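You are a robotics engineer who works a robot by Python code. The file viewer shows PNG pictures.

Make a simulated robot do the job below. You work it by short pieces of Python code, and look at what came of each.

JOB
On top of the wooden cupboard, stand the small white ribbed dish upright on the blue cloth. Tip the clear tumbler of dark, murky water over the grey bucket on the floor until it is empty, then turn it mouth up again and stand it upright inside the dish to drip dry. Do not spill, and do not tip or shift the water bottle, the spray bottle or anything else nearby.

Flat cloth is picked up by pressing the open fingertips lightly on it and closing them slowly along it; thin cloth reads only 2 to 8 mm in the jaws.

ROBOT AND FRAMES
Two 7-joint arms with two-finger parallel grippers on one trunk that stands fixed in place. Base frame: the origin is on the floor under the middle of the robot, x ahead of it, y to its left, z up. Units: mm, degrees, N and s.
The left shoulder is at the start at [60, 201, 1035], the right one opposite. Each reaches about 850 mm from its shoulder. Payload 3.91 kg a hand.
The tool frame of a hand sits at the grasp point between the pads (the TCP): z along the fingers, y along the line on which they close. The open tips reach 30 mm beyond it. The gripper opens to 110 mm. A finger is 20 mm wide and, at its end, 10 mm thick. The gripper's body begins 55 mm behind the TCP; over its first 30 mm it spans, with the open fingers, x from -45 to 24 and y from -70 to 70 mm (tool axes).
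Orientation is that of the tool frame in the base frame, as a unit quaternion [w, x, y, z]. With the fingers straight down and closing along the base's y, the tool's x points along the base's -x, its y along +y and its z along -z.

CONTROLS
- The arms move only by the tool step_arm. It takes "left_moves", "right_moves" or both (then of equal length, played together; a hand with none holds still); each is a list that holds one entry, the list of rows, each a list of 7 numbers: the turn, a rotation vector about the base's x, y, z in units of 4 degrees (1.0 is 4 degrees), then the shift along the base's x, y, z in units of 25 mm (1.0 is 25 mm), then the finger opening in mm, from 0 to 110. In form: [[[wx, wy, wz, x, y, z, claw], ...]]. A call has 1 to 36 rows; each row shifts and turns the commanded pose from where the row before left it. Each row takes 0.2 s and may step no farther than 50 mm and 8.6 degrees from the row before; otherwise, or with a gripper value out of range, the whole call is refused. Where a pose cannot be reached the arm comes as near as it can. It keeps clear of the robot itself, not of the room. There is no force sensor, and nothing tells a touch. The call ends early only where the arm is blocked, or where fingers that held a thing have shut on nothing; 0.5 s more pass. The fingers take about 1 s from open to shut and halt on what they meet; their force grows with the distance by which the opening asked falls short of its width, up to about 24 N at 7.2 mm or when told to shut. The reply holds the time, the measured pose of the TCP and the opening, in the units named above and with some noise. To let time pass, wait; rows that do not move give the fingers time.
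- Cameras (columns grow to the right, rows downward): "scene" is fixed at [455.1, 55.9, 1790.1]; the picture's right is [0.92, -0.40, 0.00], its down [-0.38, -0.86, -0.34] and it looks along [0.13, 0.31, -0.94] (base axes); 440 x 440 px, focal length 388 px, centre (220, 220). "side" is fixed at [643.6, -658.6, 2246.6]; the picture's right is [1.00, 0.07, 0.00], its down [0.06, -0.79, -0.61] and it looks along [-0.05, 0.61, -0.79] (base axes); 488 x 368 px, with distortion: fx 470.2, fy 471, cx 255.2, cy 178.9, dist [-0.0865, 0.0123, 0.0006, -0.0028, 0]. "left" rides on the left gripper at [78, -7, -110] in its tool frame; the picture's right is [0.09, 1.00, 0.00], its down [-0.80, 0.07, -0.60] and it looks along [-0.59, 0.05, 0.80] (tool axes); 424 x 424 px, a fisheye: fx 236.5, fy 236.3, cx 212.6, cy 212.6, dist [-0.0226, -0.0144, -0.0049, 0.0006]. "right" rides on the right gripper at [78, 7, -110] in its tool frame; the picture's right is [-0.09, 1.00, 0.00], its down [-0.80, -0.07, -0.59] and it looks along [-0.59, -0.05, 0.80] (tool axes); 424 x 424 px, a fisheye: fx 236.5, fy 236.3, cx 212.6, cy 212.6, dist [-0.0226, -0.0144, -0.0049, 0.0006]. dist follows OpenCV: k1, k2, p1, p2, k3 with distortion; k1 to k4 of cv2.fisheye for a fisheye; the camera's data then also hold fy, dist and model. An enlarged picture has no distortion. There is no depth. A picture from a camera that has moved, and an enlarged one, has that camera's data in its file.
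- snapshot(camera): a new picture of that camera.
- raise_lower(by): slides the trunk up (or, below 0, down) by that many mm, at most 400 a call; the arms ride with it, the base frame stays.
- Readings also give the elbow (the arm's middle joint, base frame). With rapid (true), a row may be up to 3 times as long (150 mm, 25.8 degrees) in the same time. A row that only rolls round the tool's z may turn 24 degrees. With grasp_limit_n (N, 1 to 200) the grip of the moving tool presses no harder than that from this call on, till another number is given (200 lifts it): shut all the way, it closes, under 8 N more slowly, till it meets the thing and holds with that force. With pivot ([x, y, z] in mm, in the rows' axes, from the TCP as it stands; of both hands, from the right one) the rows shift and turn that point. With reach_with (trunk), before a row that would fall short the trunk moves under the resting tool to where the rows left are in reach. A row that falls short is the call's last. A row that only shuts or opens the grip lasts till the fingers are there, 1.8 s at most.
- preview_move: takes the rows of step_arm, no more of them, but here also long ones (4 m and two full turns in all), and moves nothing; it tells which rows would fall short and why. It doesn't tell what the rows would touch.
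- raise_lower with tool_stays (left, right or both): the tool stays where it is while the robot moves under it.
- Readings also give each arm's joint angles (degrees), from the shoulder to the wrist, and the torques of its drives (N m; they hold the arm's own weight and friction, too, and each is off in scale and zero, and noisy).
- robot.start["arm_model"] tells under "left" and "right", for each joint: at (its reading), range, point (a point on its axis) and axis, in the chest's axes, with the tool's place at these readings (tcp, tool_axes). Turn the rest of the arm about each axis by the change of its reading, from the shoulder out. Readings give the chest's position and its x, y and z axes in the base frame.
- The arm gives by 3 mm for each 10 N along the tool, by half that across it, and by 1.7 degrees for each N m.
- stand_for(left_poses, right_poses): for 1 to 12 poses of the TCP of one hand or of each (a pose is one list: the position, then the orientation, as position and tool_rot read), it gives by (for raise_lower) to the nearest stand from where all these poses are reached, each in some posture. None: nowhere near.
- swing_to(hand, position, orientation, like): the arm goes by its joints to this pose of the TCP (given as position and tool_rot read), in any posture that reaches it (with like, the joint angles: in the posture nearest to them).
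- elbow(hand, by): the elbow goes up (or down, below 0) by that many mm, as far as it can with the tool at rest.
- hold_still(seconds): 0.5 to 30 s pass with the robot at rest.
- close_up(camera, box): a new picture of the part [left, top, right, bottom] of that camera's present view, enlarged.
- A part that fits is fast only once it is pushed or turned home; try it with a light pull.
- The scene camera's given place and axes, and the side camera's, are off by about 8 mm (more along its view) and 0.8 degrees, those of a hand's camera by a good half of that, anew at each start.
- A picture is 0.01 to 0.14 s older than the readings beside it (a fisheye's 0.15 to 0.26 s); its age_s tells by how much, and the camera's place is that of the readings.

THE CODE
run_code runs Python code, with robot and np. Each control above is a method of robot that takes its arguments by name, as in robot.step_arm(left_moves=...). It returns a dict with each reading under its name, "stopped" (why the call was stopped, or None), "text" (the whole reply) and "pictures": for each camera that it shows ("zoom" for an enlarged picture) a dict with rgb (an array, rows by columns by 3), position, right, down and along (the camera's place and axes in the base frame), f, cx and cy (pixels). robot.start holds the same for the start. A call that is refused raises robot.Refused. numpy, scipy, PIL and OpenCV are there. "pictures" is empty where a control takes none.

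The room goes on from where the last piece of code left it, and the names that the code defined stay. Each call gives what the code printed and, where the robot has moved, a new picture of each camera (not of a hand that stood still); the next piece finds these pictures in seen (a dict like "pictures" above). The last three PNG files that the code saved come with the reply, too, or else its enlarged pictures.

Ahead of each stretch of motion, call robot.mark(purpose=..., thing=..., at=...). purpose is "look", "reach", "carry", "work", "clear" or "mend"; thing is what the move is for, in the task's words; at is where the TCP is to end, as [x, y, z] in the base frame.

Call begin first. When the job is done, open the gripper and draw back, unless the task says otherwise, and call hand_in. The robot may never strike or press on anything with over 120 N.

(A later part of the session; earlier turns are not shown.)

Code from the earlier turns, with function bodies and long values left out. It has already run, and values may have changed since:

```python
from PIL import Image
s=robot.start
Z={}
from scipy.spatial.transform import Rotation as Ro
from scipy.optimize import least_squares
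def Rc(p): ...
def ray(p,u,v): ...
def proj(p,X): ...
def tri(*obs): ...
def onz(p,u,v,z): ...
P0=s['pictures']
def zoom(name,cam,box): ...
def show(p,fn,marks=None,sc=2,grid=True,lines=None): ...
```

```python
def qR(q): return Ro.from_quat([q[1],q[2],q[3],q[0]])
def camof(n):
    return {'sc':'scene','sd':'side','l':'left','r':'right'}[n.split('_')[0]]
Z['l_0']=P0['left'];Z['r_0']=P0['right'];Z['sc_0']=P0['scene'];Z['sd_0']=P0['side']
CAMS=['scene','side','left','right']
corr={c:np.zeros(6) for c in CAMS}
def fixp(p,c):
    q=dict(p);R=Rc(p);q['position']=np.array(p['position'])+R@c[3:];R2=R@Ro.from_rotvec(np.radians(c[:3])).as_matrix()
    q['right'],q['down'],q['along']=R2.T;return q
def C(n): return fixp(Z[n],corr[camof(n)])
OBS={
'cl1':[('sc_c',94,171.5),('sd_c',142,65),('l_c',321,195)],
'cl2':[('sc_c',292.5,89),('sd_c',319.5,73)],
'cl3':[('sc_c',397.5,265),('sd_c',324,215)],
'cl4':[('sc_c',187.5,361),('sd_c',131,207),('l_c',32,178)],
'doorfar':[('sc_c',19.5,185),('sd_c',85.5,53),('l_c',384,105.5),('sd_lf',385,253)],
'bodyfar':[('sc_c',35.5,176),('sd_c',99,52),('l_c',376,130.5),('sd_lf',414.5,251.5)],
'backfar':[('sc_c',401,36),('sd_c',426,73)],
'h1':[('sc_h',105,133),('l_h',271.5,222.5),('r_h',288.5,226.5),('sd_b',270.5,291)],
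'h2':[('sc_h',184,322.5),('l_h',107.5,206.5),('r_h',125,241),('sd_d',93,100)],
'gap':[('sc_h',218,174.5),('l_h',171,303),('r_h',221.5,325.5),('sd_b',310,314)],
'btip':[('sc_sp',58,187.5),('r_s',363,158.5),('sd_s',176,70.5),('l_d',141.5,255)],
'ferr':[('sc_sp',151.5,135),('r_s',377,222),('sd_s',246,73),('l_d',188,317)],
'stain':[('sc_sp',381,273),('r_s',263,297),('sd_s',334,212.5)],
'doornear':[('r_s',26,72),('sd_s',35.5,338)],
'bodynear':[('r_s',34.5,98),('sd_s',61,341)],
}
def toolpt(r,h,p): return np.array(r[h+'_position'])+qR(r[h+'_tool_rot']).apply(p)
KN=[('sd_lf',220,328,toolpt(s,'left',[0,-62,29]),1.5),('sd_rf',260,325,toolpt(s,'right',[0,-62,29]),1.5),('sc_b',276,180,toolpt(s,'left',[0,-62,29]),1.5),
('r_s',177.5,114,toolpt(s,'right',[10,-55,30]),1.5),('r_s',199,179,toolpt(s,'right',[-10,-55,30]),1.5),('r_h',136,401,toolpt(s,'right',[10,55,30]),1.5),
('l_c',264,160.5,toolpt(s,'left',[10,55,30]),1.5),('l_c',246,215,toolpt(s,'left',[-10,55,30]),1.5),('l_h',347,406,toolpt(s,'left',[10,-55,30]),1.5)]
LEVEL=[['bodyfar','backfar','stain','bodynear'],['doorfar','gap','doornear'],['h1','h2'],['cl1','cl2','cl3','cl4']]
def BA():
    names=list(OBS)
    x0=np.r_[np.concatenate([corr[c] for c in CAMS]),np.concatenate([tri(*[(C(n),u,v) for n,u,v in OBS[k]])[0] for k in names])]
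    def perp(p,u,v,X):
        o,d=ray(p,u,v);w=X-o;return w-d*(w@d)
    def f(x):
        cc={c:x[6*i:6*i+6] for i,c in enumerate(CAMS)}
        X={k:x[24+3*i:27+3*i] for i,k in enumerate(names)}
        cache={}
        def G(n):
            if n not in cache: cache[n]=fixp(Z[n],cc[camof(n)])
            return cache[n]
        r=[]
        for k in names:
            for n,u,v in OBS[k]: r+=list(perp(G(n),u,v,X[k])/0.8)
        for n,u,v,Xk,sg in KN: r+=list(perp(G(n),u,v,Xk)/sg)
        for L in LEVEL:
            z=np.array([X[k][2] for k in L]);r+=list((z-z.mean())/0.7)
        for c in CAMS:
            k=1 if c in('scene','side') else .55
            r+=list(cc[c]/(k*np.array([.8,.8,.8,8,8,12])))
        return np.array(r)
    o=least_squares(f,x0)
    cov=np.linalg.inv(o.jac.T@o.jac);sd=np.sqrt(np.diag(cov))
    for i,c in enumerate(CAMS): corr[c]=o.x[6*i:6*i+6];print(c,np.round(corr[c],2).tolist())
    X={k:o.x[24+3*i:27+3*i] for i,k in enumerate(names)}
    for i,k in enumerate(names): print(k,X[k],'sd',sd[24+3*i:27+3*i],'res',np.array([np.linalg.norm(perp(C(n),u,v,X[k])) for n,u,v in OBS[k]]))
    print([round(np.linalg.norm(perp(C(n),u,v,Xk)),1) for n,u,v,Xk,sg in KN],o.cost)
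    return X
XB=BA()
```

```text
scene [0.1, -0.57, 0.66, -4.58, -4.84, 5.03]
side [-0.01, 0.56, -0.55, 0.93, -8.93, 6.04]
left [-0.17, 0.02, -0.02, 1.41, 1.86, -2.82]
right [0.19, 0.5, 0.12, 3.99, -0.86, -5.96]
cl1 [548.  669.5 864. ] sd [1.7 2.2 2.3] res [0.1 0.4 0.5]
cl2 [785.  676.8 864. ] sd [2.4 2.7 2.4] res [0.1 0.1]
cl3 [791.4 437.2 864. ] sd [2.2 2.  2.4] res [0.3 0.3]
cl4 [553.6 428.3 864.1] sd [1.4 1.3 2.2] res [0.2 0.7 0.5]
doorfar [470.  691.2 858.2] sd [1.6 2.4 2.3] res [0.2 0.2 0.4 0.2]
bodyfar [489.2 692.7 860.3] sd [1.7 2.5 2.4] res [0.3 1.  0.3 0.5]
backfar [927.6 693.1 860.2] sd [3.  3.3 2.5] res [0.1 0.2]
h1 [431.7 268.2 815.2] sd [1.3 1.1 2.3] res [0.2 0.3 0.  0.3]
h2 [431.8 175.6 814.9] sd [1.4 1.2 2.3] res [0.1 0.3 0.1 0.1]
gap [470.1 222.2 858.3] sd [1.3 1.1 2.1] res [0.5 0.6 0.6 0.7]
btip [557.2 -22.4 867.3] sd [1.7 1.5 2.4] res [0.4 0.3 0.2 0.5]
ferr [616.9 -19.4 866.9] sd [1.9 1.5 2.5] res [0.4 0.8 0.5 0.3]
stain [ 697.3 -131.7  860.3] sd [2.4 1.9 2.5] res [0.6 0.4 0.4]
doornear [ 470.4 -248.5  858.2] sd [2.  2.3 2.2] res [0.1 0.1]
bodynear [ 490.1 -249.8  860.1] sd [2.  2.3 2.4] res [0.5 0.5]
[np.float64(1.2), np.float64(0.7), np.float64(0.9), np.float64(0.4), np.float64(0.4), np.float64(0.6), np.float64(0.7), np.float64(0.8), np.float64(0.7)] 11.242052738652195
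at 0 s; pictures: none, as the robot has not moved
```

```python
def circ(c,r,n=72):
    t=np.linspace(0,2*np.pi,n+1);return np.c_[c[0]+r*np.cos(t),c[1]+r*np.sin(t),np.full(n+1,c[2])]
def fitc(obs,x0,fix={}):
    def full(x):
        x=np.array(x)
        for k,v in fix.items(): x[k]=v
        return x
    def f(x):
        y=full(x);r=[]
        for n,pts in obs.items():
            p=C(n)
            for u,v in pts: r.append(np.linalg.norm(onz(p,u,v,y[2])[:2]-y[:2])-y[3])
        return np.r_[r,[x[k]-v for k,v in fix.items()]]
    o=least_squares(f,x0);return full(o.x),o.fun
dish,res=fitc({'sc_d':[(108.5,228),(335,228),(221,110.5),(221,346)],'sd_d':[(158,172),(326,168),(245,95)],'r_d':[(88,250),(327,240),(200,348)],'l_d':[(153,218),(264,307)]},[528,80,900,45]);print('dish rim outer',dish,res)
tum,res=fitc({'sc_t':[(124,192),(315,196),(220,107),(214,281.5)],'sd_t':[(185.5,120),(293,122),(238,76)]},[700,300,950,38]);print('tumbler rim outer',tum,res)
buc,res=fitc({'sc_b':[(71.5,205),(359,190),(195,329),(290,75),(120,101)],'sd_b':[(139,160),(245,256),(200,71)],'l_b':[(190,179),(248,250),(135,369),(84,295)]},[300,800,280,140]);print('bucket',buc,res)
for k,a,b in [('nozzle',(311,203),(322,295)),('spray back',(162,243),(228,297)),('cap',(380,122),(418,299)),('groove0',(196,223),(246.5,272.5)),('groove1',(296,201),(313,286.5))]:
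    print(k,tri((C('sc_s'),*a),(C('sd_c'),*b)))
L=lambda n,cs:[proj(C(n),circ(c[:3],c[3])) for c in cs]
cs=[tum,[tum[0],tum[1],860,tum[3]-4]]
a=show(C('sc_t'),None,lines=L('sc_t',cs));b=show(C('sd_t'),None,lines=L('sd_t',cs))
Image.fromarray(np.hstack([a[100:780,150:750],b[:680,200:800]])).save('a.png')
cs=[dish,[dish[0],dish[1],860,dish[3]-4]]
a=show(C('sd_d'),None,lines=L('sd_d',cs));b=show(C('r_d'),None,lines=L('r_d',cs));c=show(C('l_d'),None,lines=L('l_d',cs))
Image.fromarray(np.hstack([a[100:700,250:750],b[150:750,130:700],c[150:750,250:750]])).save('b.png')
cs=[buc,[buc[0],buc[1],0,buc[3]*.8]]
a=show(C('sc_b'),None,lines=L('sc_b',cs));b=show(C('l_b'),None,lines=L('l_b',cs))
Image.fromarray(np.hstack([a[:840],b[:840,:600]])).save('c.png')
```

```text
dish rim outer [529.4  88.4 905.7  44.9] [ 0.3 -0.4  0.3 -0.2 -0.8  0.1  0.2  0.7 -0.1  0.4  0.2 -0.6]
tumbler rim outer [704.8 314.4 950.3  39.8] [ 0.3  0.3 -0.1 -0.2 -0.  -0.1 -0.1]
bucket [316.6 805.8 264.5 140.1] [-0.6 -2.2 -1.4 -0.6  1.9 -0.6  2.3  0.9 -2.9  1.  -1.   3.1]
nozzle (array([ 762.3,  136. , 1124.2]), array([0.2, 0.2]))
spray back (array([ 675. ,  157. , 1080.5]), array([1.7, 1.7]))
cap (array([ 862.4,  173.5, 1074. ]), array([0.9, 0.9]))
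groove0 (array([ 688.7,  154.6, 1125.7]), array([0.4, 0.4]))
groove1 (array([ 752.5,  140.8, 1129.6]), array([0.5, 0.5]))
at 0 s; pictures: a.png, b.png, c.png
```

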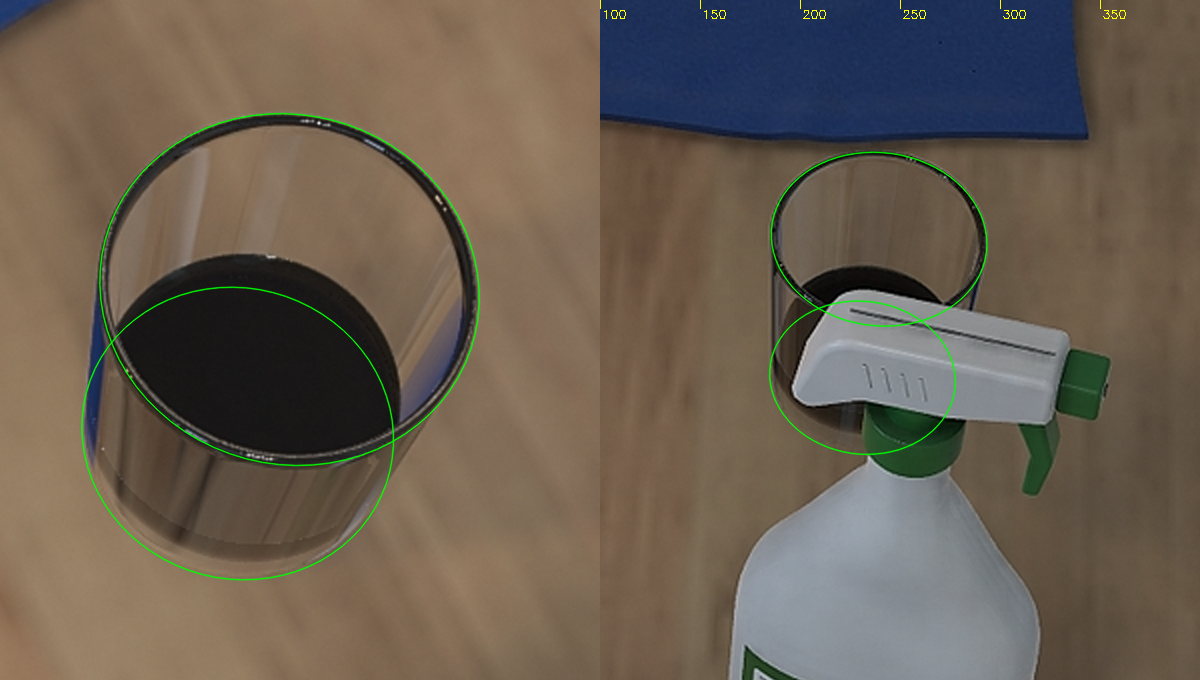

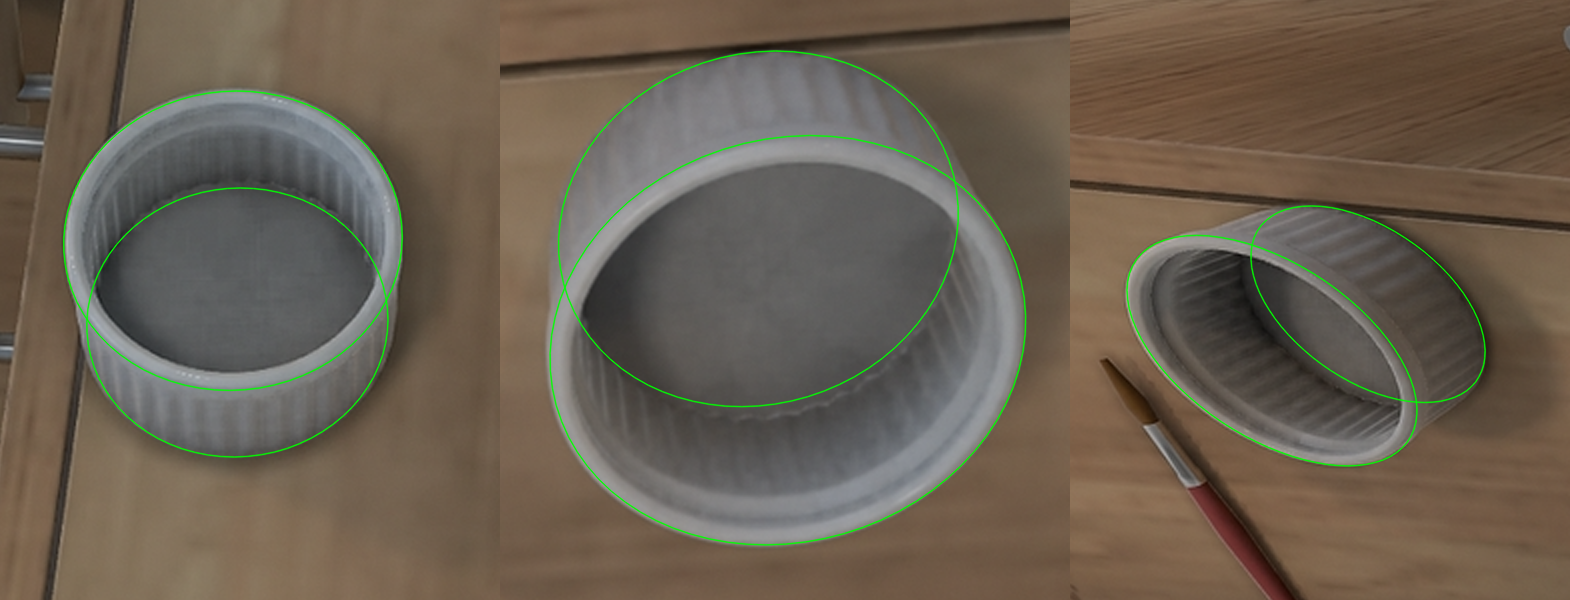

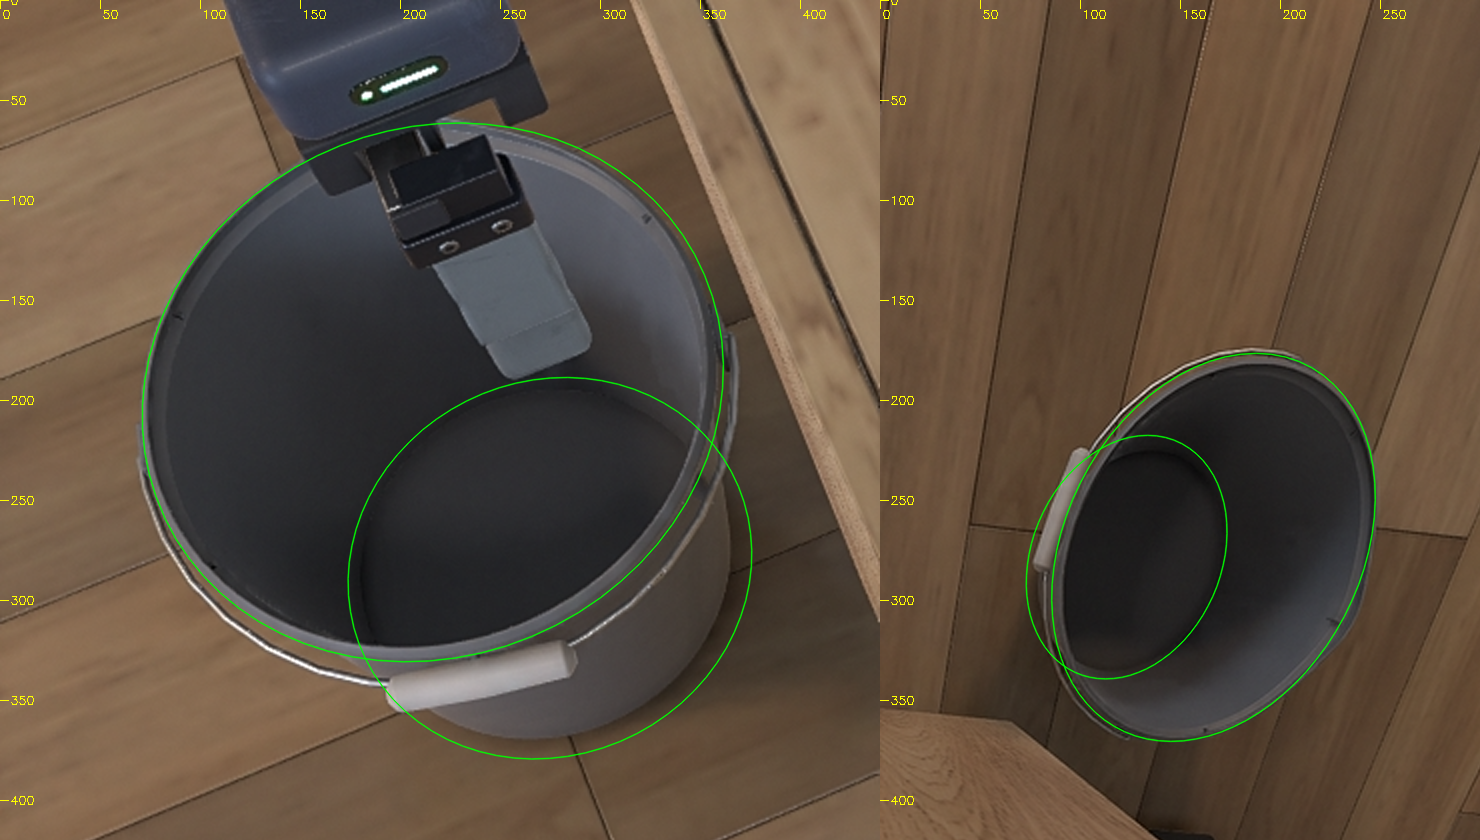

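```python
print('dish inner rim',fitc({'sd_d':[(166.5,172),(318,168),(236,236)],'r_d':[(208,156),(100,250),(316,240),(198,337)]},[528,88,905,40]))
print('dish floor',fitc({'sc_d':[(125,232),(309,232),(217,139),(217,327)],'sd_d':[(243,141),(200,155),(290,156)],'r_d':[(190,284),(130,262),(270,246)]},[528,88,866,38]))
print('water',fitc({'sc_t':[(203,177),(275,250),(140,207),(255,198)],'sd_t':[(235,133),(205,143),(265,145)]},[705,314,890,35],{0:tum[0],1:tum[1]}))
for z in (860,865,870,880,890,900):
    print(z,[round(np.linalg.norm(onz(C('sc_t'),u,v,z)[:2]-tum[:2]),1) for u,v in [(119,265),(121,283),(135,310),(165,332),(200,338),(240,323),(262,303),(280,275)]])
print('spray body',[onz(C('sc_s'),u,v,z) for u,v,z in [(91,300,870),(242,268,960),(150,241,980),(130,333,865)]])
AM=s['arm_model']
def fk(h,q,dz=0):
    m=AM[h];R=np.eye(3);t=np.zeros(3);pts=[];ax=[]
    for i in range(7):
        a=np.array(m['axis'][i]);a/=np.linalg.norm(a);p=np.array(m['point'][i])
        pts.append(R@p+t);ax.append(R@a)
        Ri=Ro.from_rotvec(a*np.radians(q[i]-m['at'][i])).as_matrix()
        t=R@(p-Ri@p)+t;R=R@Ri
    o=np.array(s['chest position'])+[0,0,dz]
    return R@np.array(m['tcp'])+t+o,Ro.from_matrix(R@np.array(m['tool_axes']).T),np.array(pts)+o,np.array(ax)
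def ik(h,q,p,R,dz=0):
    q=np.array(q,float)
    for it in range(60):
        P,Rr,pts,ax=fk(h,q,dz)
        e=np.r_[(p-P)/300,(R*Rr.inv()).as_rotvec()]
        if np.linalg.norm(e)<1e-4:break
        J=np.array([np.r_[np.cross(ax[i],P-pts[i])/300,ax[i]] for i in range(7)]).T
        q+=np.degrees(J.T@np.linalg.solve(J@J.T+1e-3*np.eye(6),e))*.7
    return q,np.linalg.norm(e)
RD=Ro.from_quat([0,1,0,0])
def ori(head,pitch): return Ro.from_euler('z',head,degrees=True)*Ro.from_euler('y',-(90-pitch),degrees=True)*RD
from scipy.interpolate import CubicSpline,PchipInterpolator
from scipy.spatial.transform import RotationSpline
def ease(n,a=.3,b=.3):
    t=(np.arange(n)+.5)/n;v=np.ones(n)
    if a>0: v=np.minimum(v,np.sin(np.pi/2*np.clip(t/a,0,1)))
    if b>0: v=np.minimum(v,np.sin(np.pi/2*np.clip((1-t)/b,0,1)))
    return np.cumsum(v)/v.sum()
def path(W,n,a=.3,b=.3):
    P=np.array([w[0] for w in W],float);Rs=Ro.concatenate([w[1] for w in W])
    d=[np.hypot(np.linalg.norm(P[i+1]-P[i]),4*np.degrees((Rs[i+1]*Rs[i].inv()).magnitude()))+1e-3 for i in range(len(W)-1)]
    u=np.r_[0,np.cumsum(d)];u/=u[-1];t=np.clip(ease(n,a,b),0,1)
    pp=PchipInterpolator(u,P)(t);rv=PchipInterpolator(u,(Rs*Rs[0].inv()).as_rotvec())(t);ww=np.interp(t,u,[w[2] for w in W])
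    return [W[0]]+[(pp[i],Ro.from_rotvec(rv[i])*Rs[0],ww[i]) for i in range(n)]
def rows(T):
    out=[]
    for a,b in zip(T[:-1],T[1:]):
        out.append([float(x) for x in np.r_[np.degrees((b[1]*a[1].inv()).as_rotvec())/4,(np.array(b[0])-a[0])/25,np.clip(b[2],0,110)]])
    o=np.array(out);print('rows',len(o),'max deg %.1f mm %.1f'%(np.linalg.norm(o[:,:3],axis=1).max()*4,np.linalg.norm(o[:,3:6],axis=1).max()*25))
    return [out]
def cur(r,h,w): return (np.array(r[h+'_position'],float),qR(r[h+'_tool_rot']),w)
def sim(h,q,T,dz=0,every=4):
    for i,(p,R,w) in enumerate(T):
        q,e=ik(h,q,p,R,dz)
        if i%every==0 or i==len(T)-1:
            pts=fk(h,q,dz)[2];print(i,np.round(p),np.round(q),'el',np.round(pts[3]),'wr',np.round(pts[5]),'' if e<1e-3 else 'ERR %.3f'%e)
    return q
Rg=ori(-15,58);zg=Rg.apply([0,0,1]);pg=np.array([dish[0],dish[1],902])-zg*4
T1=path([cur(s,'left',110),(pg-zg*100+[0,25,15],Rg,110),(pg-zg*65,Rg,110)],18)
TR=path([cur(s,'right',110),(np.array([310,-190,1175.]),RD,110)],10)
TR+=[TR[-1]]*8
q=sim('left',s['left_joint angles'],T1);sim('right',s['right_joint angles'],TR)
print(robot.preview_move(left_moves=rows(T1),right_moves=rows(TR)))
```

```text
dish inner rim (array([529.7,  88.5, 905.4,  40.2]), array([-0.2,  0.2, -0.5, -0.2,  0.9,  0.3, -0.5]))
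dish floor (array([529.6,  88.6, 868.9,  37.6]), array([ 0.4,  0.3, -0.2, -0.3, -0.2,  0.1, -0.2,  0.4, -0.3, -0.1]))
water (array([704.8, 314.4, 887.1,  32.8]), array([ 0.2,  0.3, -0.5,  1.3,  0.1, -1.8,  0.4,  0. ,  0. ]))
860 [np.float64(34.2), np.float64(34.6), np.float64(35.0), np.float64(35.2), np.float64(35.0), np.float64(34.2), np.float64(35.5), np.float64(39.7)]
865 [np.float64(34.7), np.float64(35.6), np.float64(36.5), np.float64(36.9), np.float64(36.6), np.float64(35.1), np.float64(35.7), np.float64(39.1)]
870 [np.float64(35.4), np.float64(36.6), np.float64(38.0), np.float64(38.6), np.float64(38.2), np.float64(36.1), np.float64(36.0), np.float64(38.6)]
880 [np.float64(36.8), np.float64(38.8), np.float64(41.0), np.float64(42.1), np.float64(41.4), np.float64(38.3), np.float64(36.8), np.float64(37.8)]
890 [np.float64(38.6), np.float64(41.2), np.float64(44.1), np.float64(45.5), np.float64(44.7), np.float64(40.6), np.float64(38.1), np.float64(37.3)]
900 [np.float64(40.7), np.float64(43.8), np.float64(47.3), np.float64(49.0), np.float64(48.0), np.float64(43.1), np.float64(39.6), np.float64(37.4)]
spray body [array([663.1, 166.5, 870. ]), array([762.1, 130.5, 960. ]), array([700.7, 176.4, 980. ]), array([681.5, 128. , 865. ])]
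0 [ 417.  454. 1133.] [ 20.  13.  -1.  70. -18.  90. -22.] el [ 129.  337. 1337.] wr [ 418.  454. 1338.] 
4 [ 420.  384. 1128.] [ 15.   4.   3.  85. -16.  78. -17.] el [  83.  323. 1350.] wr [ 388.  390. 1330.] 
8 [ 436.  268. 1095.] [  9.  -1.   9. 105. -17.  54.  -7.] el [  55.  316. 1353.] wr [ 357.  286. 1283.] 
12 [ 461.  173. 1041.] [  1.   7.  14. 115. -33.  35.  16.] el [ 103.  317. 1350.] wr [ 359.  200. 1217.] 
16 [488. 106. 976.] [-11.  22.   8. 115. -56.  25.  45.] el [ 185.  285. 1338.] wr [ 383.  135. 1150.] 
18 [494.  98. 961.] [-13.  25.   5. 115. -60.  24.  49.] el [ 201.  274. 1334.] wr [ 389.  126. 1134.] 
0 [ 377.   29. 1175.] [-41.  27.   8.  73. -17.  95.  50.] el [ 177. -208. 1352.] wr [ 377.   29. 1380.] 
4 [ 352.  -53. 1175.] [-36.  14.   7.  86. -16.  94.  44.] el [ 127. -268. 1360.] wr [ 352.  -52. 1380.] 
8 [ 318. -163. 1175.] [-29.  -2.   2.  97. -17.  95.  31.] el [  51. -322. 1351.] wr [ 318. -163. 1380.] 
12 [ 310. -190. 1175.] [-27.  -5.  -0.  98. -18.  96.  27.] el [  33. -330. 1346.] wr [ 310. -190. 1380.] 
16 [ 310. -190. 1175.] [-27.  -5.  -0.  98. -18.  96.  27.] el [  33. -330. 1346.] wr [ 310. -190. 1380.] 
18 [ 310. -190. 1175.] [-27.  -5.  -0.  98. -18.  96.  27.] el [  33. -330. 1346.] wr [ 310. -190. 1380.] 
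rows 18 max deg 4.3 mm 31.0
rows 18 max deg 0.0 mm 29.1
{'stopped': None, 'text': 'every row is in reach', 'every row is in reach': '', 'pictures': {}}
at 0 s; pictures: scene, side
```

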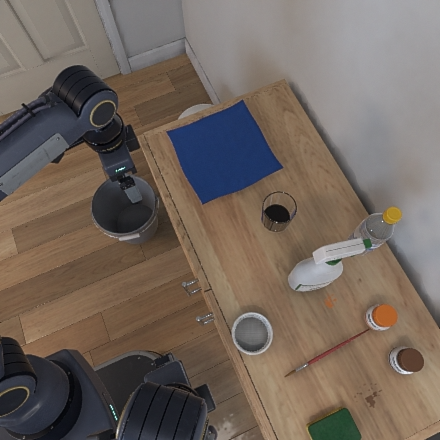

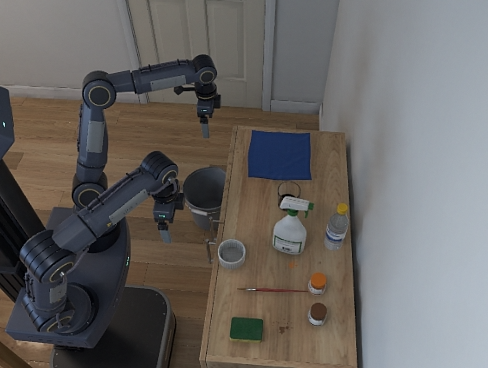

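```python
ez=np.array([0,0,1.])
def plan_all(pd_,hd,pt,ht,sgn,beta,hb,dzg=0):
    print('=====',pd_,hd,pt,ht,sgn,beta,hb)
    Rg=ori(hd,pd_);zg=Rg.apply(ez);pg=np.array([dish[0],dish[1],902])-zg*4
    q=sim('left',s['left_joint angles'],path([cur(s,'left',110),(pg-zg*100+[0,25,15],Rg,110),(pg,Rg,110)],18),every=99)
    Rp=ori(25,pd_);pp=np.array([660,545,906.])
    q=sim('left',q,path([(pg,Rg,0),(pg+[5,200,60],ori(5,pd_),0),(pp+[0,0,40],Rp,0),(pp,Rp,0)],20),every=10)
    Rt=ori(ht,pt);zt=Rt.apply(ez);ptm=np.array([tum[0],tum[1],928])-8*zt
    q=sim('left',q,path([(pp,Rp,0),(pp-100*Rp.apply(ez),Rp,0),(ptm-110*zt,Rt,0),(ptm,Rt,0)],20),every=5)
    Rb=ori(hb,pt);pb=np.array([340,770,930.])
    q=sim('left',q,path([(ptm,Rt,0),(ptm+[-120,60,90],ori(15,pt),0),(np.array([440,620,1000.]),ori(45,pt),0),(pb,Rb,0)],24),every=6)
    pb2=np.array([350,780,420.])
    q=sim('left',q,path([(pb-400*ez,Rb,0),(pb2,Rb,0)],8),dz=-400,every=8)
    d=Ro.from_euler('z',hb+sgn*(90-beta),degrees=True).apply([1,0,0]);k=np.cross(ez,d)
    q=sim('left',q,path([(pb2,Rb,0),(pb2,Ro.from_rotvec(k*np.radians(125))*Rb,0)],24),dz=-400,every=4)
plan_all(58,-15,28,5,1,25,62)
plan_all(58,-15,28,5,-1,25,62)
```

```text
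===== 58 -15 28 5 1 25 62
0 [ 417.  454. 1133.] [ 20.  13.  -1.  70. -18.  90. -22.] el [ 129.  337. 1337.] wr [ 418.  454. 1338.] 
18 [527.  89. 905.] [-17.  37.  -3. 110. -70.  16.  60.] el [ 253.  240. 1310.] wr [ 422.  117. 1079.] 
0 [527.  89. 905.] [-17.  37.  -3. 110. -70.  16.  60.] el [ 253.  240. 1310.] wr [ 422.  117. 1079.] 
10 [546. 346. 965.] [ 17.  22.   6. 101. -44.  25.  27.] el [ 183.  343. 1317.] wr [ 439.  328. 1139.] 
20 [660. 545. 906.] [ 32.  51.  10.  52. -32.  38.  10.] el [ 284.  405. 1186.] wr [ 562.  499. 1080.] 
0 [660. 545. 906.] [ 32.  51.  10.  52. -32.  38.  10.] el [ 284.  405. 1186.] wr [ 562.  499. 1080.] 
5 [615. 527. 988.] [ 31.  37.  10.  65. -32.  41.  11.] el [ 232.  393. 1255.] wr [ 516.  481. 1162.] 
10 [603. 398. 989.] [  9.  26. -11.  96. -51.   7.  39.] el [ 207.  327. 1313.] wr [ 455.  363. 1126.] 
15 [608. 305. 978.] [-29.  41. -55. 109. -32. -29.  36.] el [ 254.  185. 1312.] wr [ 428.  290. 1075.] 
20 [698. 314. 932.] [-17.  55. -46.  88. -33. -25.  42.] el [ 323.  191. 1247.] wr [ 517.  298. 1028.] 
0 [698. 314. 932.] [-17.  55. -46.  88. -33. -25.  42.] el [ 323.  191. 1247.] wr [ 517.  298. 1028.] 
6 [ 605.  354. 1013.] [-29.  36. -57. 106. -33. -22.  38.] el [ 233.  204. 1326.] wr [ 428.  316. 1109.] 
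12 [ 497.  503. 1014.] [-24.  29. -70. 113. -30. -24.  35.] el [ 209.  241. 1336.] wr [ 343.  409. 1110.] 
18 [401. 681. 981.] [  7.  33. -64. 102. -33. -26.  46.] el [ 244.  319. 1293.] wr [ 290.  539. 1077.] 
24 [340. 770. 930.] [ 25.  43. -59.  92. -31. -29.  53.] el [ 268.  378. 1235.] wr [ 255.  610. 1026.] 
0 [340. 770. 530.] [ 25.  43. -59.  92. -31. -29.  53.] el [268. 378. 835.] wr [255. 610. 626.] 
8 [350. 780. 420.] [ 32.  61. -57.  85. -17. -36.  51.] el [311. 404. 737.] wr [265. 620. 516.] 
0 [350. 780. 420.] [ 32.  61. -57.  85. -17. -36.  51.] el [311. 404. 737.] wr [265. 620. 516.] 
4 [350. 780. 420.] [ 38.  55. -48.  83. -31. -34.  62.] el [277. 428. 761.] wr [253. 636. 529.] 
8 [350. 780. 420.] [ 52.  49. -33.  76. -65. -37.  99.] el [216. 467. 774.] wr [222. 677. 543.] 
12 [350. 780. 420.] [ 62.  53. -28.  66. -80. -54. 131.] el [187. 494. 746.] wr [189. 721. 532.] 
16 [350. 780. 420.] [ 70.  60. -23.  53. -82. -70. 155.] el [159. 518. 699.] wr [162. 757. 498.] 
20 [350. 780. 420.] [ 76.  69. -16.  40. -79. -81. 176.] el [134. 531. 643.] wr [147. 777. 451.] 
24 [350. 780. 420.] [ 78.  73. -13.  35. -77. -85. 185.] el [125. 533. 617.] wr [145. 779. 427.] 
===== 58 -15 28 5 -1 25 62
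0 [ 417.  454. 1133.] [ 20.  13.  -1.  70. -18.  90. -22.] el [ 129.  337. 1337.] wr [ 418.  454. 1338.] 
18 [527.  89. 905.] [-17.  37.  -3. 110. -70.  16.  60.] el [ 253.  240. 1310.] wr [ 422.  117. 1079.] 
0 [527.  89. 905.] [-17.  37.  -3. 110. -70.  16.  60.] el [ 253.  240. 1310.] wr [ 422.  117. 1079.] 
10 [546. 346. 965.] [ 17.  22.   6. 101. -44.  25.  27.] el [ 183.  343. 1317.] wr [ 439.  328. 1139.] 
20 [660. 545. 906.] [ 32.  51.  10.  52. -32.  38.  10.] el [ 284.  405. 1186.] wr [ 562.  499. 1080.] 
0 [660. 545. 906.] [ 32.  51.  10.  52. -32.  38.  10.] el [ 284.  405. 1186.] wr [ 562.  499. 1080.] 
5 [615. 527. 988.] [ 31.  37.  10.  65. -32.  41.  11.] el [ 232.  393. 1255.] wr [ 516.  481. 1162.] 
10 [603. 398. 989.] [  9.  26. -11.  96. -51.   7.  39.] el [ 207.  327. 1313.] wr [ 455.  363. 1126.] 
15 [608. 305. 978.] [-29.  41. -55. 109. -32. -29.  36.] el [ 254.  185. 1312.] wr [ 428.  290. 1075.] 
20 [698. 314. 932.] [-17.  55. -46.  88. -33. -25.  42.] el [ 323.  191. 1247.] wr [ 517.  298. 1028.] 
0 [698. 314. 932.] [-17.  55. -46.  88. -33. -25.  42.] el [ 323.  191. 1247.] wr [ 517.  298. 1028.] 
6 [ 605.  354. 1013.] [-29.  36. -57. 106. -33. -22.  38.] el [ 233.  204. 1326.] wr [ 428.  316. 1109.] 
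12 [ 497.  503. 1014.] [-24.  29. -70. 113. -30. -24.  35.] el [ 209.  241. 1336.] wr [ 343.  409. 1110.] 
18 [401. 681. 981.] [  7.  33. -64. 102. -33. -26.  46.] el [ 244.  319. 1293.] wr [ 290.  539. 1077.] 
24 [340. 770. 930.] [ 25.  43. -59.  92. -31. -29.  53.] el [ 268.  378. 1235.] wr [ 255.  610. 1026.] 
0 [340. 770. 530.] [ 25.  43. -59.  92. -31. -29.  53.] el [268. 378. 835.] wr [255. 610. 626.] 
8 [350. 780. 420.] [ 32.  61. -57.  85. -17. -36.  51.] el [311. 404. 737.] wr [265. 620. 516.] 
0 [350. 780. 420.] [ 32.  61. -57.  85. -17. -36.  51.] el [311. 404. 737.] wr [265. 620. 516.] 
4 [350. 780. 420.] [ 29.  62. -60.  83. -20. -27.  48.] el [321. 390. 737.] wr [285. 619. 529.] 
8 [350. 780. 420.] [ 24.  64. -64.  78. -29.  -4.  42.] el [338. 368. 731.] wr [336. 616. 543.] 
12 [350. 780. 420.] [ 24.  67. -61.  68. -37.  20.  30.] el [346. 364. 714.] wr [391. 614. 532.] 
16 [350. 780. 420.] [ 26.  74. -60.  56. -41.  42.  15.] el [353. 366. 672.] wr [436. 611. 498.] 
20 [350. 780. 420.] [ 29.  83. -61.  45. -46.  58.   0.] el [352. 371. 619.] wr [460. 610. 451.] 
24 [350. 780. 420.] [ 31.  86. -63.  40. -48.  64.  -6.] el [348. 374. 595.] wr [464. 610. 427.]
at 0 s; pictures: none, as the robot has not moved
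```

```python
Rg=ori(-12,56);zg=Rg.apply(ez);pg=np.array([dish[0],dish[1],902])-zg*2
T1=path([cur(s,'left',110),(pg-zg*125+[0,30,8],Rg,110),(pg-zg*60,Rg,110),(pg,Rg,110)],22,.25,.4)
TR=path([cur(s,'right',110),(np.array([335,-140,1175.]),RD,110)],9);TR+=[TR[-1]]*13
robot.mark(purpose='reach',thing='small white ribbed dish',at=pg.tolist())
r=robot.step_arm(left_moves=rows(T1),right_moves=rows(TR))
print(r['text'],pg,Rg.as_quat())
r1=r
```

```text
rows 22 max deg 4.4 mm 31.0
rows 22 max deg 0.0 mm 24.6
t: 5.5
left_position: [527.2, 87.6, 903.9]
left_tool_rot: [0.291, 0.102, 0.951, -0.032]
left_width: 110.3
left_joint angles: [-13.4, 36.7, 2.6, 111.3, -86.7, 19.6, 78.1]
left_joint torques: [-5.78, -12.9, 1.7, -4.1, -0.24, 0.04, -0.08]
left_elbow: [255.4, 248.3, 1305.9]
right_position: [334.5, -141.7, 1174.2]
right_tool_rot: [-0.001, 0.0, 1.0, 0.0]
right_width: 110.0
right_joint angles: [-29.5, 2.2, 3.1, 94.3, -16.9, 94.4, 32.9]
right_joint torques: [-2.71, -3.73, 2.08, -5.23, -0.05, 0.03, -0.01]
right_elbow: [72.5, -309.7, 1356.4]
left joints allow a turn about the tool's z of: [250.0, -240.0]
right joints allow a turn about the tool's z of: [140.0, -200.0]
trunk travel left (down, up): [-479.0, 111.0]
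chest position: [1.5, 0.0, 1036.2]
chest axes: [[1.0, 0.0, -0.0015], [0.0, 1.0, 0.0002], [0.0015, -0.0002, 1.0]] [528.3  88.6 903.7] [ 0.1  1.  -0.   0.3]
at 6 s; pictures: scene, right, left, side
```

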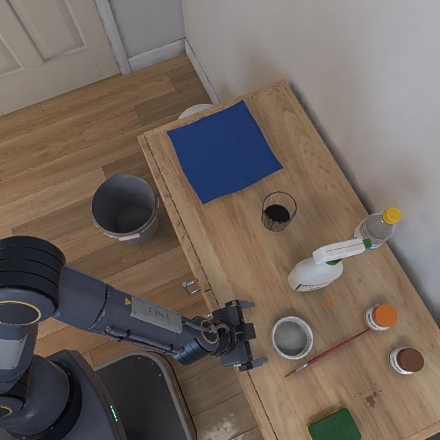

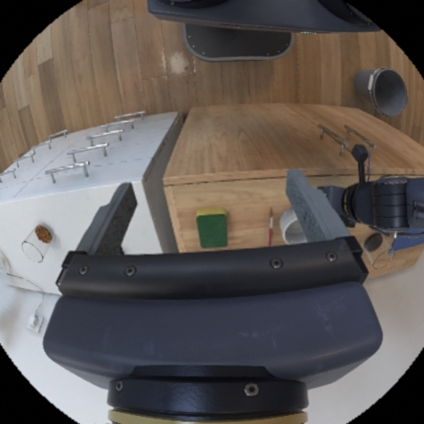

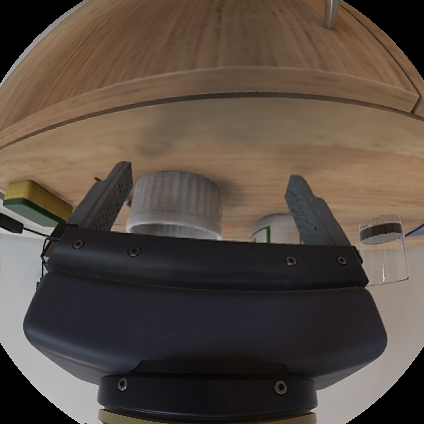

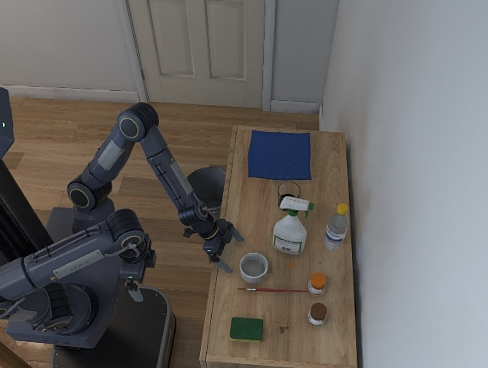

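```python
for p,R,w in T1[10:]: print(p,Rg.inv().apply(p-pg),np.degrees((R*Rg.inv()).as_rotvec()))
zoom('sc_d2','scene',[215,280,325,390]);zoom('sd_d2','side',[195,215,295,295]);zoom('l_d2','left',[105,130,245,270])
show(Z['sc_d2'],'a.png');show(Z['sd_d2'],'b.png');show(Z['l_d2'],'c.png');
```

```text
[ 436.7  218.2 1074.6] [   0.9  107.7 -206.8] [0.5 4.5 1.5]
[ 441.6  195.7 1061.5] [   0.5   86.7 -190.7] [0.3 2.7 0.9]
[ 446.8  174.7 1047.6] [   0.4   67.3 -173.9] [0.1 1.3 0.4]
[ 452.5  155.1 1033.2] [   0.4   49.3 -156.6] [0.  0.4 0.1]
[ 458.6  136.8 1018.4] [   0.6   32.7 -138.9] [0. 0. 0.]
[ 467.2  119.7 1000.8] [   0.6   17.7 -117.6] [0. 0. 0.]
[480.4 105.2 978.1] [  0.1   6.2 -89.9] [0. 0. 0.]
[493.5  96.4 956.5] [ -0.1   0.4 -63.7] [0. 0. 0.]
[504.7  92.5 938.8] [  0.2  -1.1 -42.4] [0. 0. 0.]
[514.4  90.1 924. ] [  0.1  -1.5 -24.6] [0. 0. 0.]
[521.9  89.  912.9] [  0.   -1.  -11.1] [0. 0. 0.]
[526.7  88.7 906. ] [ 0.  -0.3 -2.8] [0. 0. 0.]
[528.3  88.6 903.7] [ 0.  0. -0.] [0. 0. 0.]
at 6 s; pictures: a.png, b.png, c.png
```

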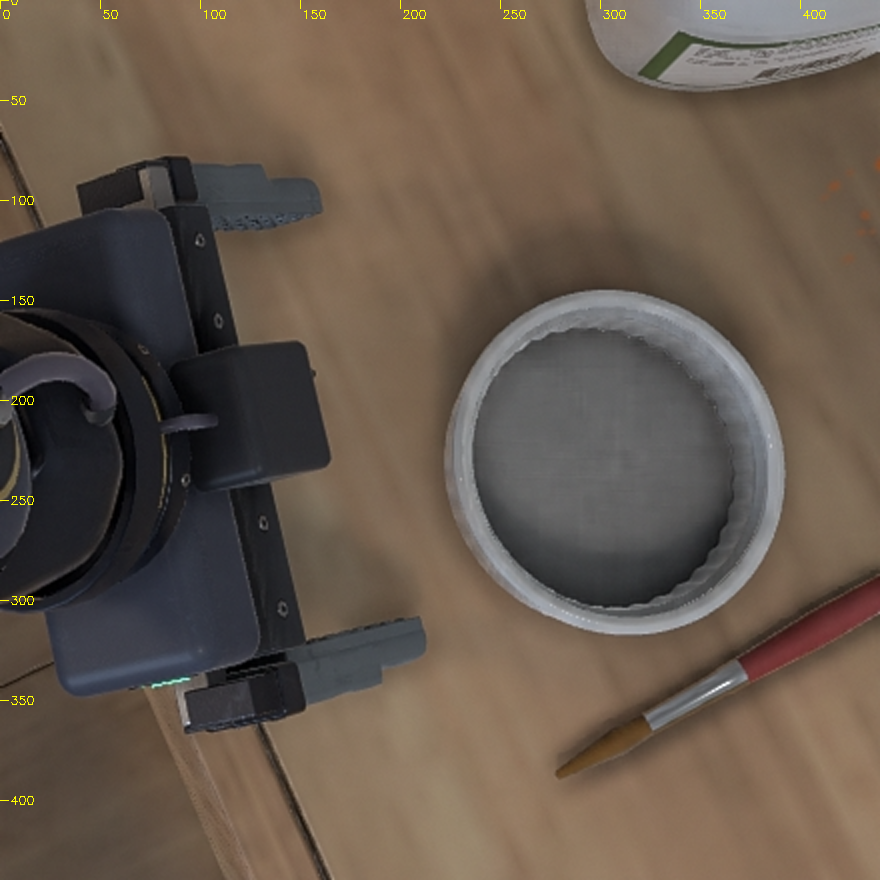

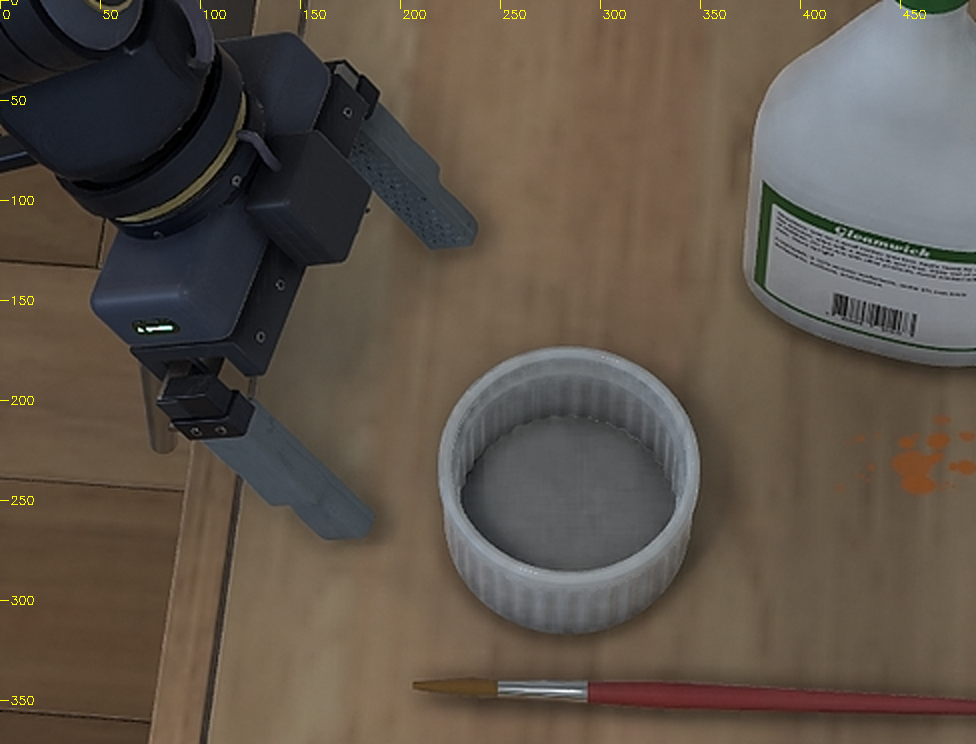

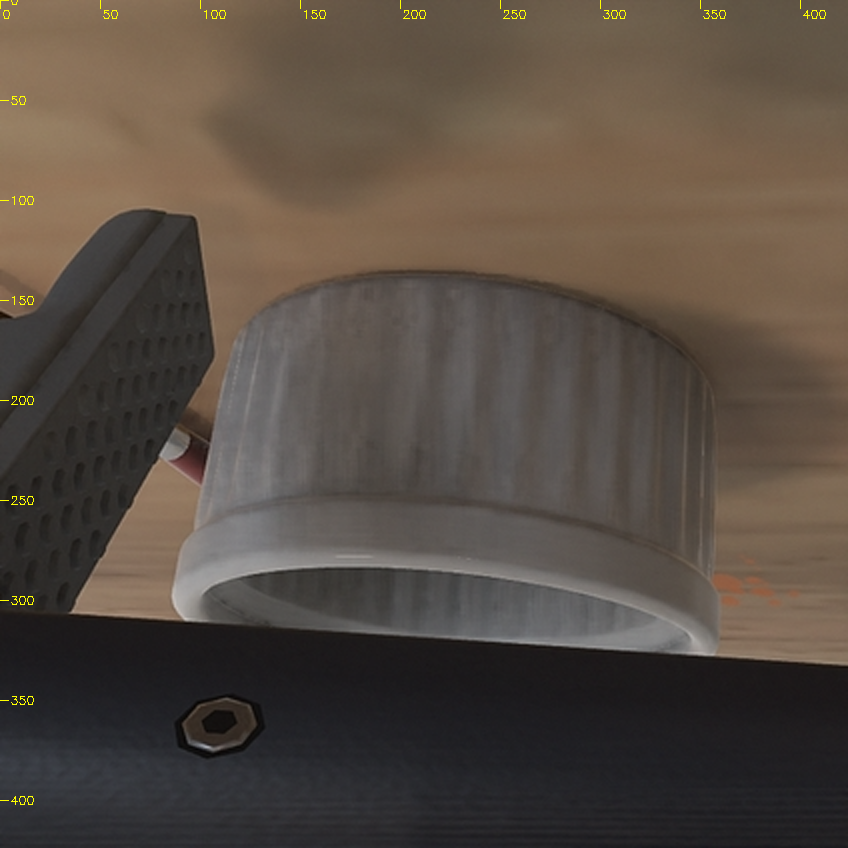

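```python
tips=lambda r,w:np.array([toolpt(r,'left',[x,sg*w/2,30]) for x in(-10,10) for sg in(-1,1)])
print(proj(C('sc_d2'),tips(r1,110)),proj(C('sd_d2'),tips(r1,110)))
print('brush',tri((C('sc_d2'),278,387.5),(C('sd_d2'),206.5,343)),XB['btip'])
d2,res=fitc({'sc_d2':[(227,232),(393,232),(305,145),(312,317.5)],'sd_d2':[(219.5,233),(350,231),(285,173)],'l_d2':[(86,295),(360,318)]},[610,44,905,45]);print(d2,res)
cs=[d2,[d2[0],d2[1],860,41]]
show(C('l_d2'),'a.png',lines=L('l_d2',cs))
zoom('l_t1','left',[335,195,424,295])
cs=[tum,[tum[0],tum[1],860,34.5],[tum[0],tum[1],887,33]]
show(C('l_t1'),'b.png',lines=L('l_t1',cs));show(C('l_t1'),'c.png');
```

```text
[[212.5 311.2]
 [165.2 110.9]
 [181.3 317.8]
 [135.8 119.3]] [[188.2 261. ]
 [236.4 127.4]
 [165.8 262. ]
 [214.6 129.4]]
brush (array([557.2, -22.2, 866.3]), array([0.2, 0.2])) [557.2 -22.4 867.3]
[604.5  44.1 906.8  45.1] [ 0.1 -0.6  0.7 -1.3 -1.2  0.1  0.8  2.5 -1. ]
at 6 s; pictures: a.png, b.png, c.png
```

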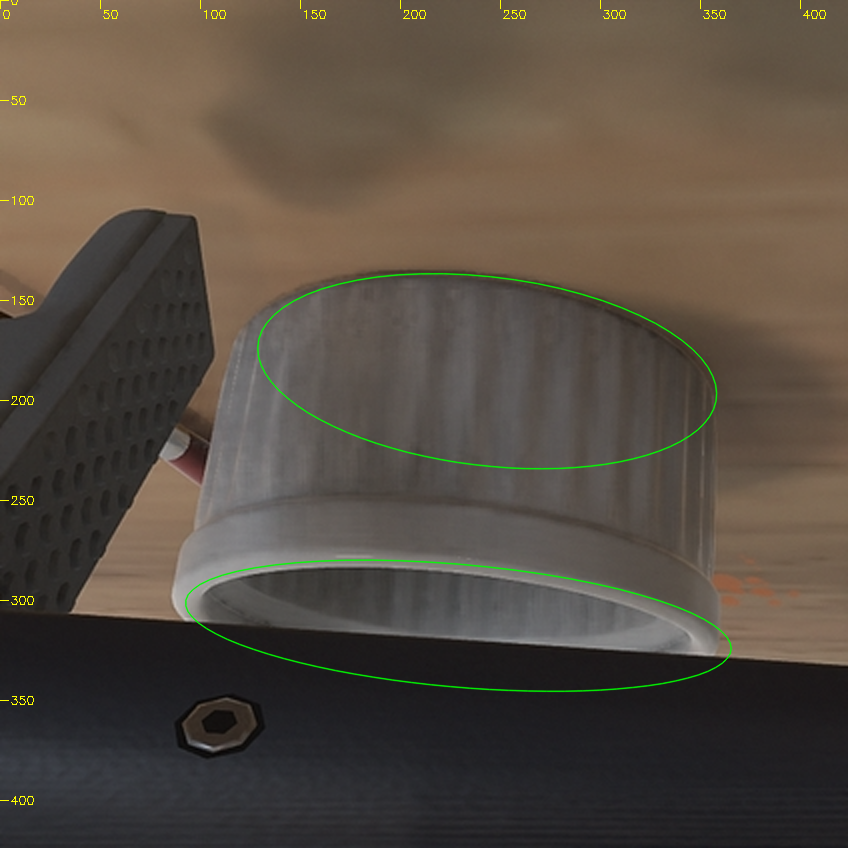

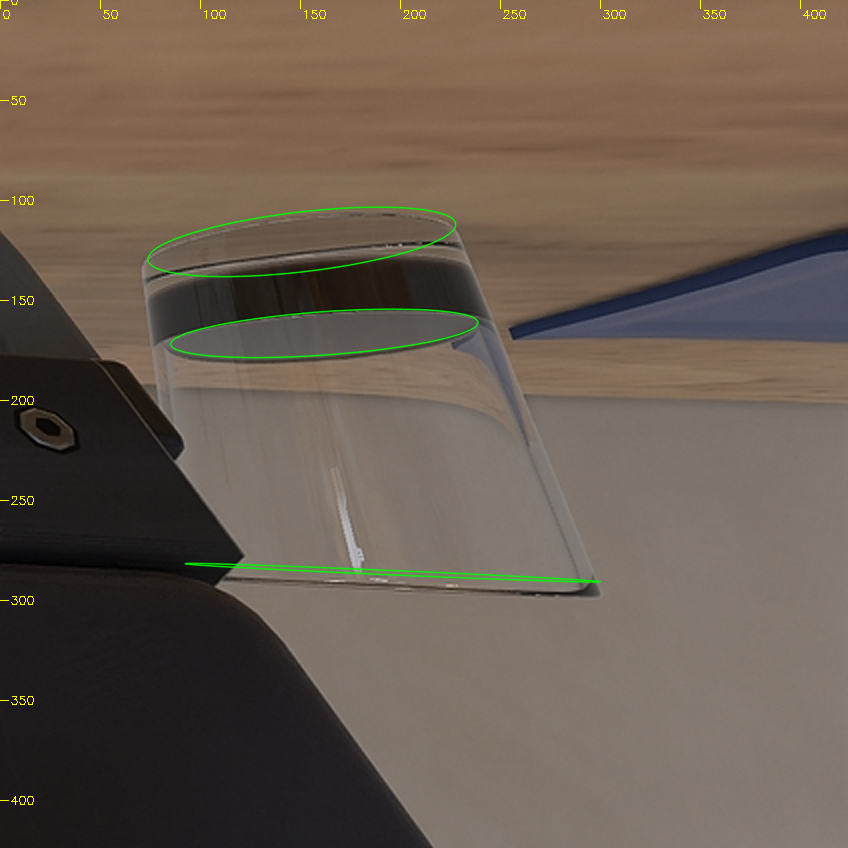

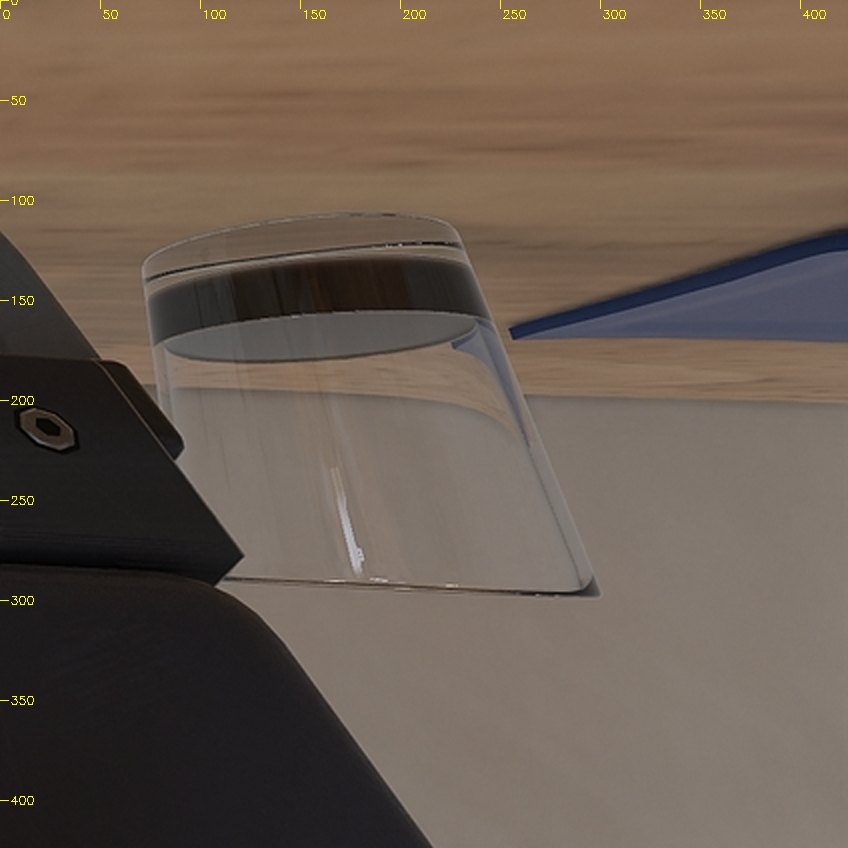

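```python
fw=Ro.from_euler('z',-12,degrees=True).apply([1,0,0])
pg2=np.array([604.3,44.3,901])-zg*11
c0=(0.5*(pg+np.array(r['left_position'])),Rg,110)
T=path([c0,(pg2-fw*52,Rg,110),(pg2-fw*26,Rg,110),(pg2,Rg,110)],10,.25,.4)
for p,R,w in T: print(p,Ro.from_euler('z',12,degrees=True).apply(p-pg2))
robot.mark(purpose='mend',thing='small white ribbed dish',at=pg2.tolist())
r=robot.step_arm(left_moves=rows(T));print(r['text'],pg2);r2=r
zoom('sc_d3','scene',[235,280,345,390]);zoom('sd_d3','side',[205,215,305,295]);zoom('l_d3','left',[110,90,320,300])
```

```text
[527.7  88.1 903.8] [-77.9  26.9  -6.3]
[528.8  83.8 904.7] [-76.   23.   -5.4]
[532.5  73.5 907. ] [-70.2  13.7  -3.1]
[538.8  63.4 909.2] [-61.8   5.   -1. ]
[546.5  56.9 910.1] [-53.    0.3  -0. ]
[556.4  53.8 910.1] [-42.7  -0.6   0. ]
[568.8  51.8 910.1] [-30.1  -0.1   0. ]
[580.2  49.4 910.1] [-18.5   0.    0. ]
[589.7  47.4 910.1] [-8.8  0.   0. ]
[596.1  46.1 910.1] [-2.3 -0.   0. ]
[598.3  45.6 910.1] [0. 0. 0.]
rows 10 max deg 0.0 mm 12.5
t: 8.1
left_position: [598.0, 45.5, 911.4]
left_tool_rot: [0.291, 0.102, 0.951, -0.032]
left_width: 110.3
left_joint angles: [-11.6, 46.3, 9.5, 93.6, -71.2, 27.0, 60.2]
left_joint torques: [-6.62, -15.72, 2.83, -4.48, -0.18, -0.19, -0.05]
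left_elbow: [298.0, 234.5, 1273.4]
right_position: [334.6, -141.8, 1174.2]
right_tool_rot: [-0.001, 0.0, 1.0, 0.0]
right_width: 110.0
right_joint angles: [-29.5, 2.2, 3.1, 94.3, -16.9, 94.4, 32.9]
right_joint torques: [-2.49, -3.57, 2.11, -5.72, -0.03, 0.0, -0.03]
right_elbow: [72.5, -309.7, 1356.4]
left joints allow a turn about the tool's z of: [230.0, -220.0]
trunk travel left (down, up): [-479.0, 111.0]
chest position: [1.8, -0.1, 1036.2]
chest axes: [[1.0, 0.0, -0.0017], [0.0, 1.0, 0.0002], [0.0017, -0.0002, 1.0]] [598.3  45.6 910.1]
at 8 s; pictures: scene, left, side, 032_zoom.png, 033_zoom.png, 034_zoom.png
```

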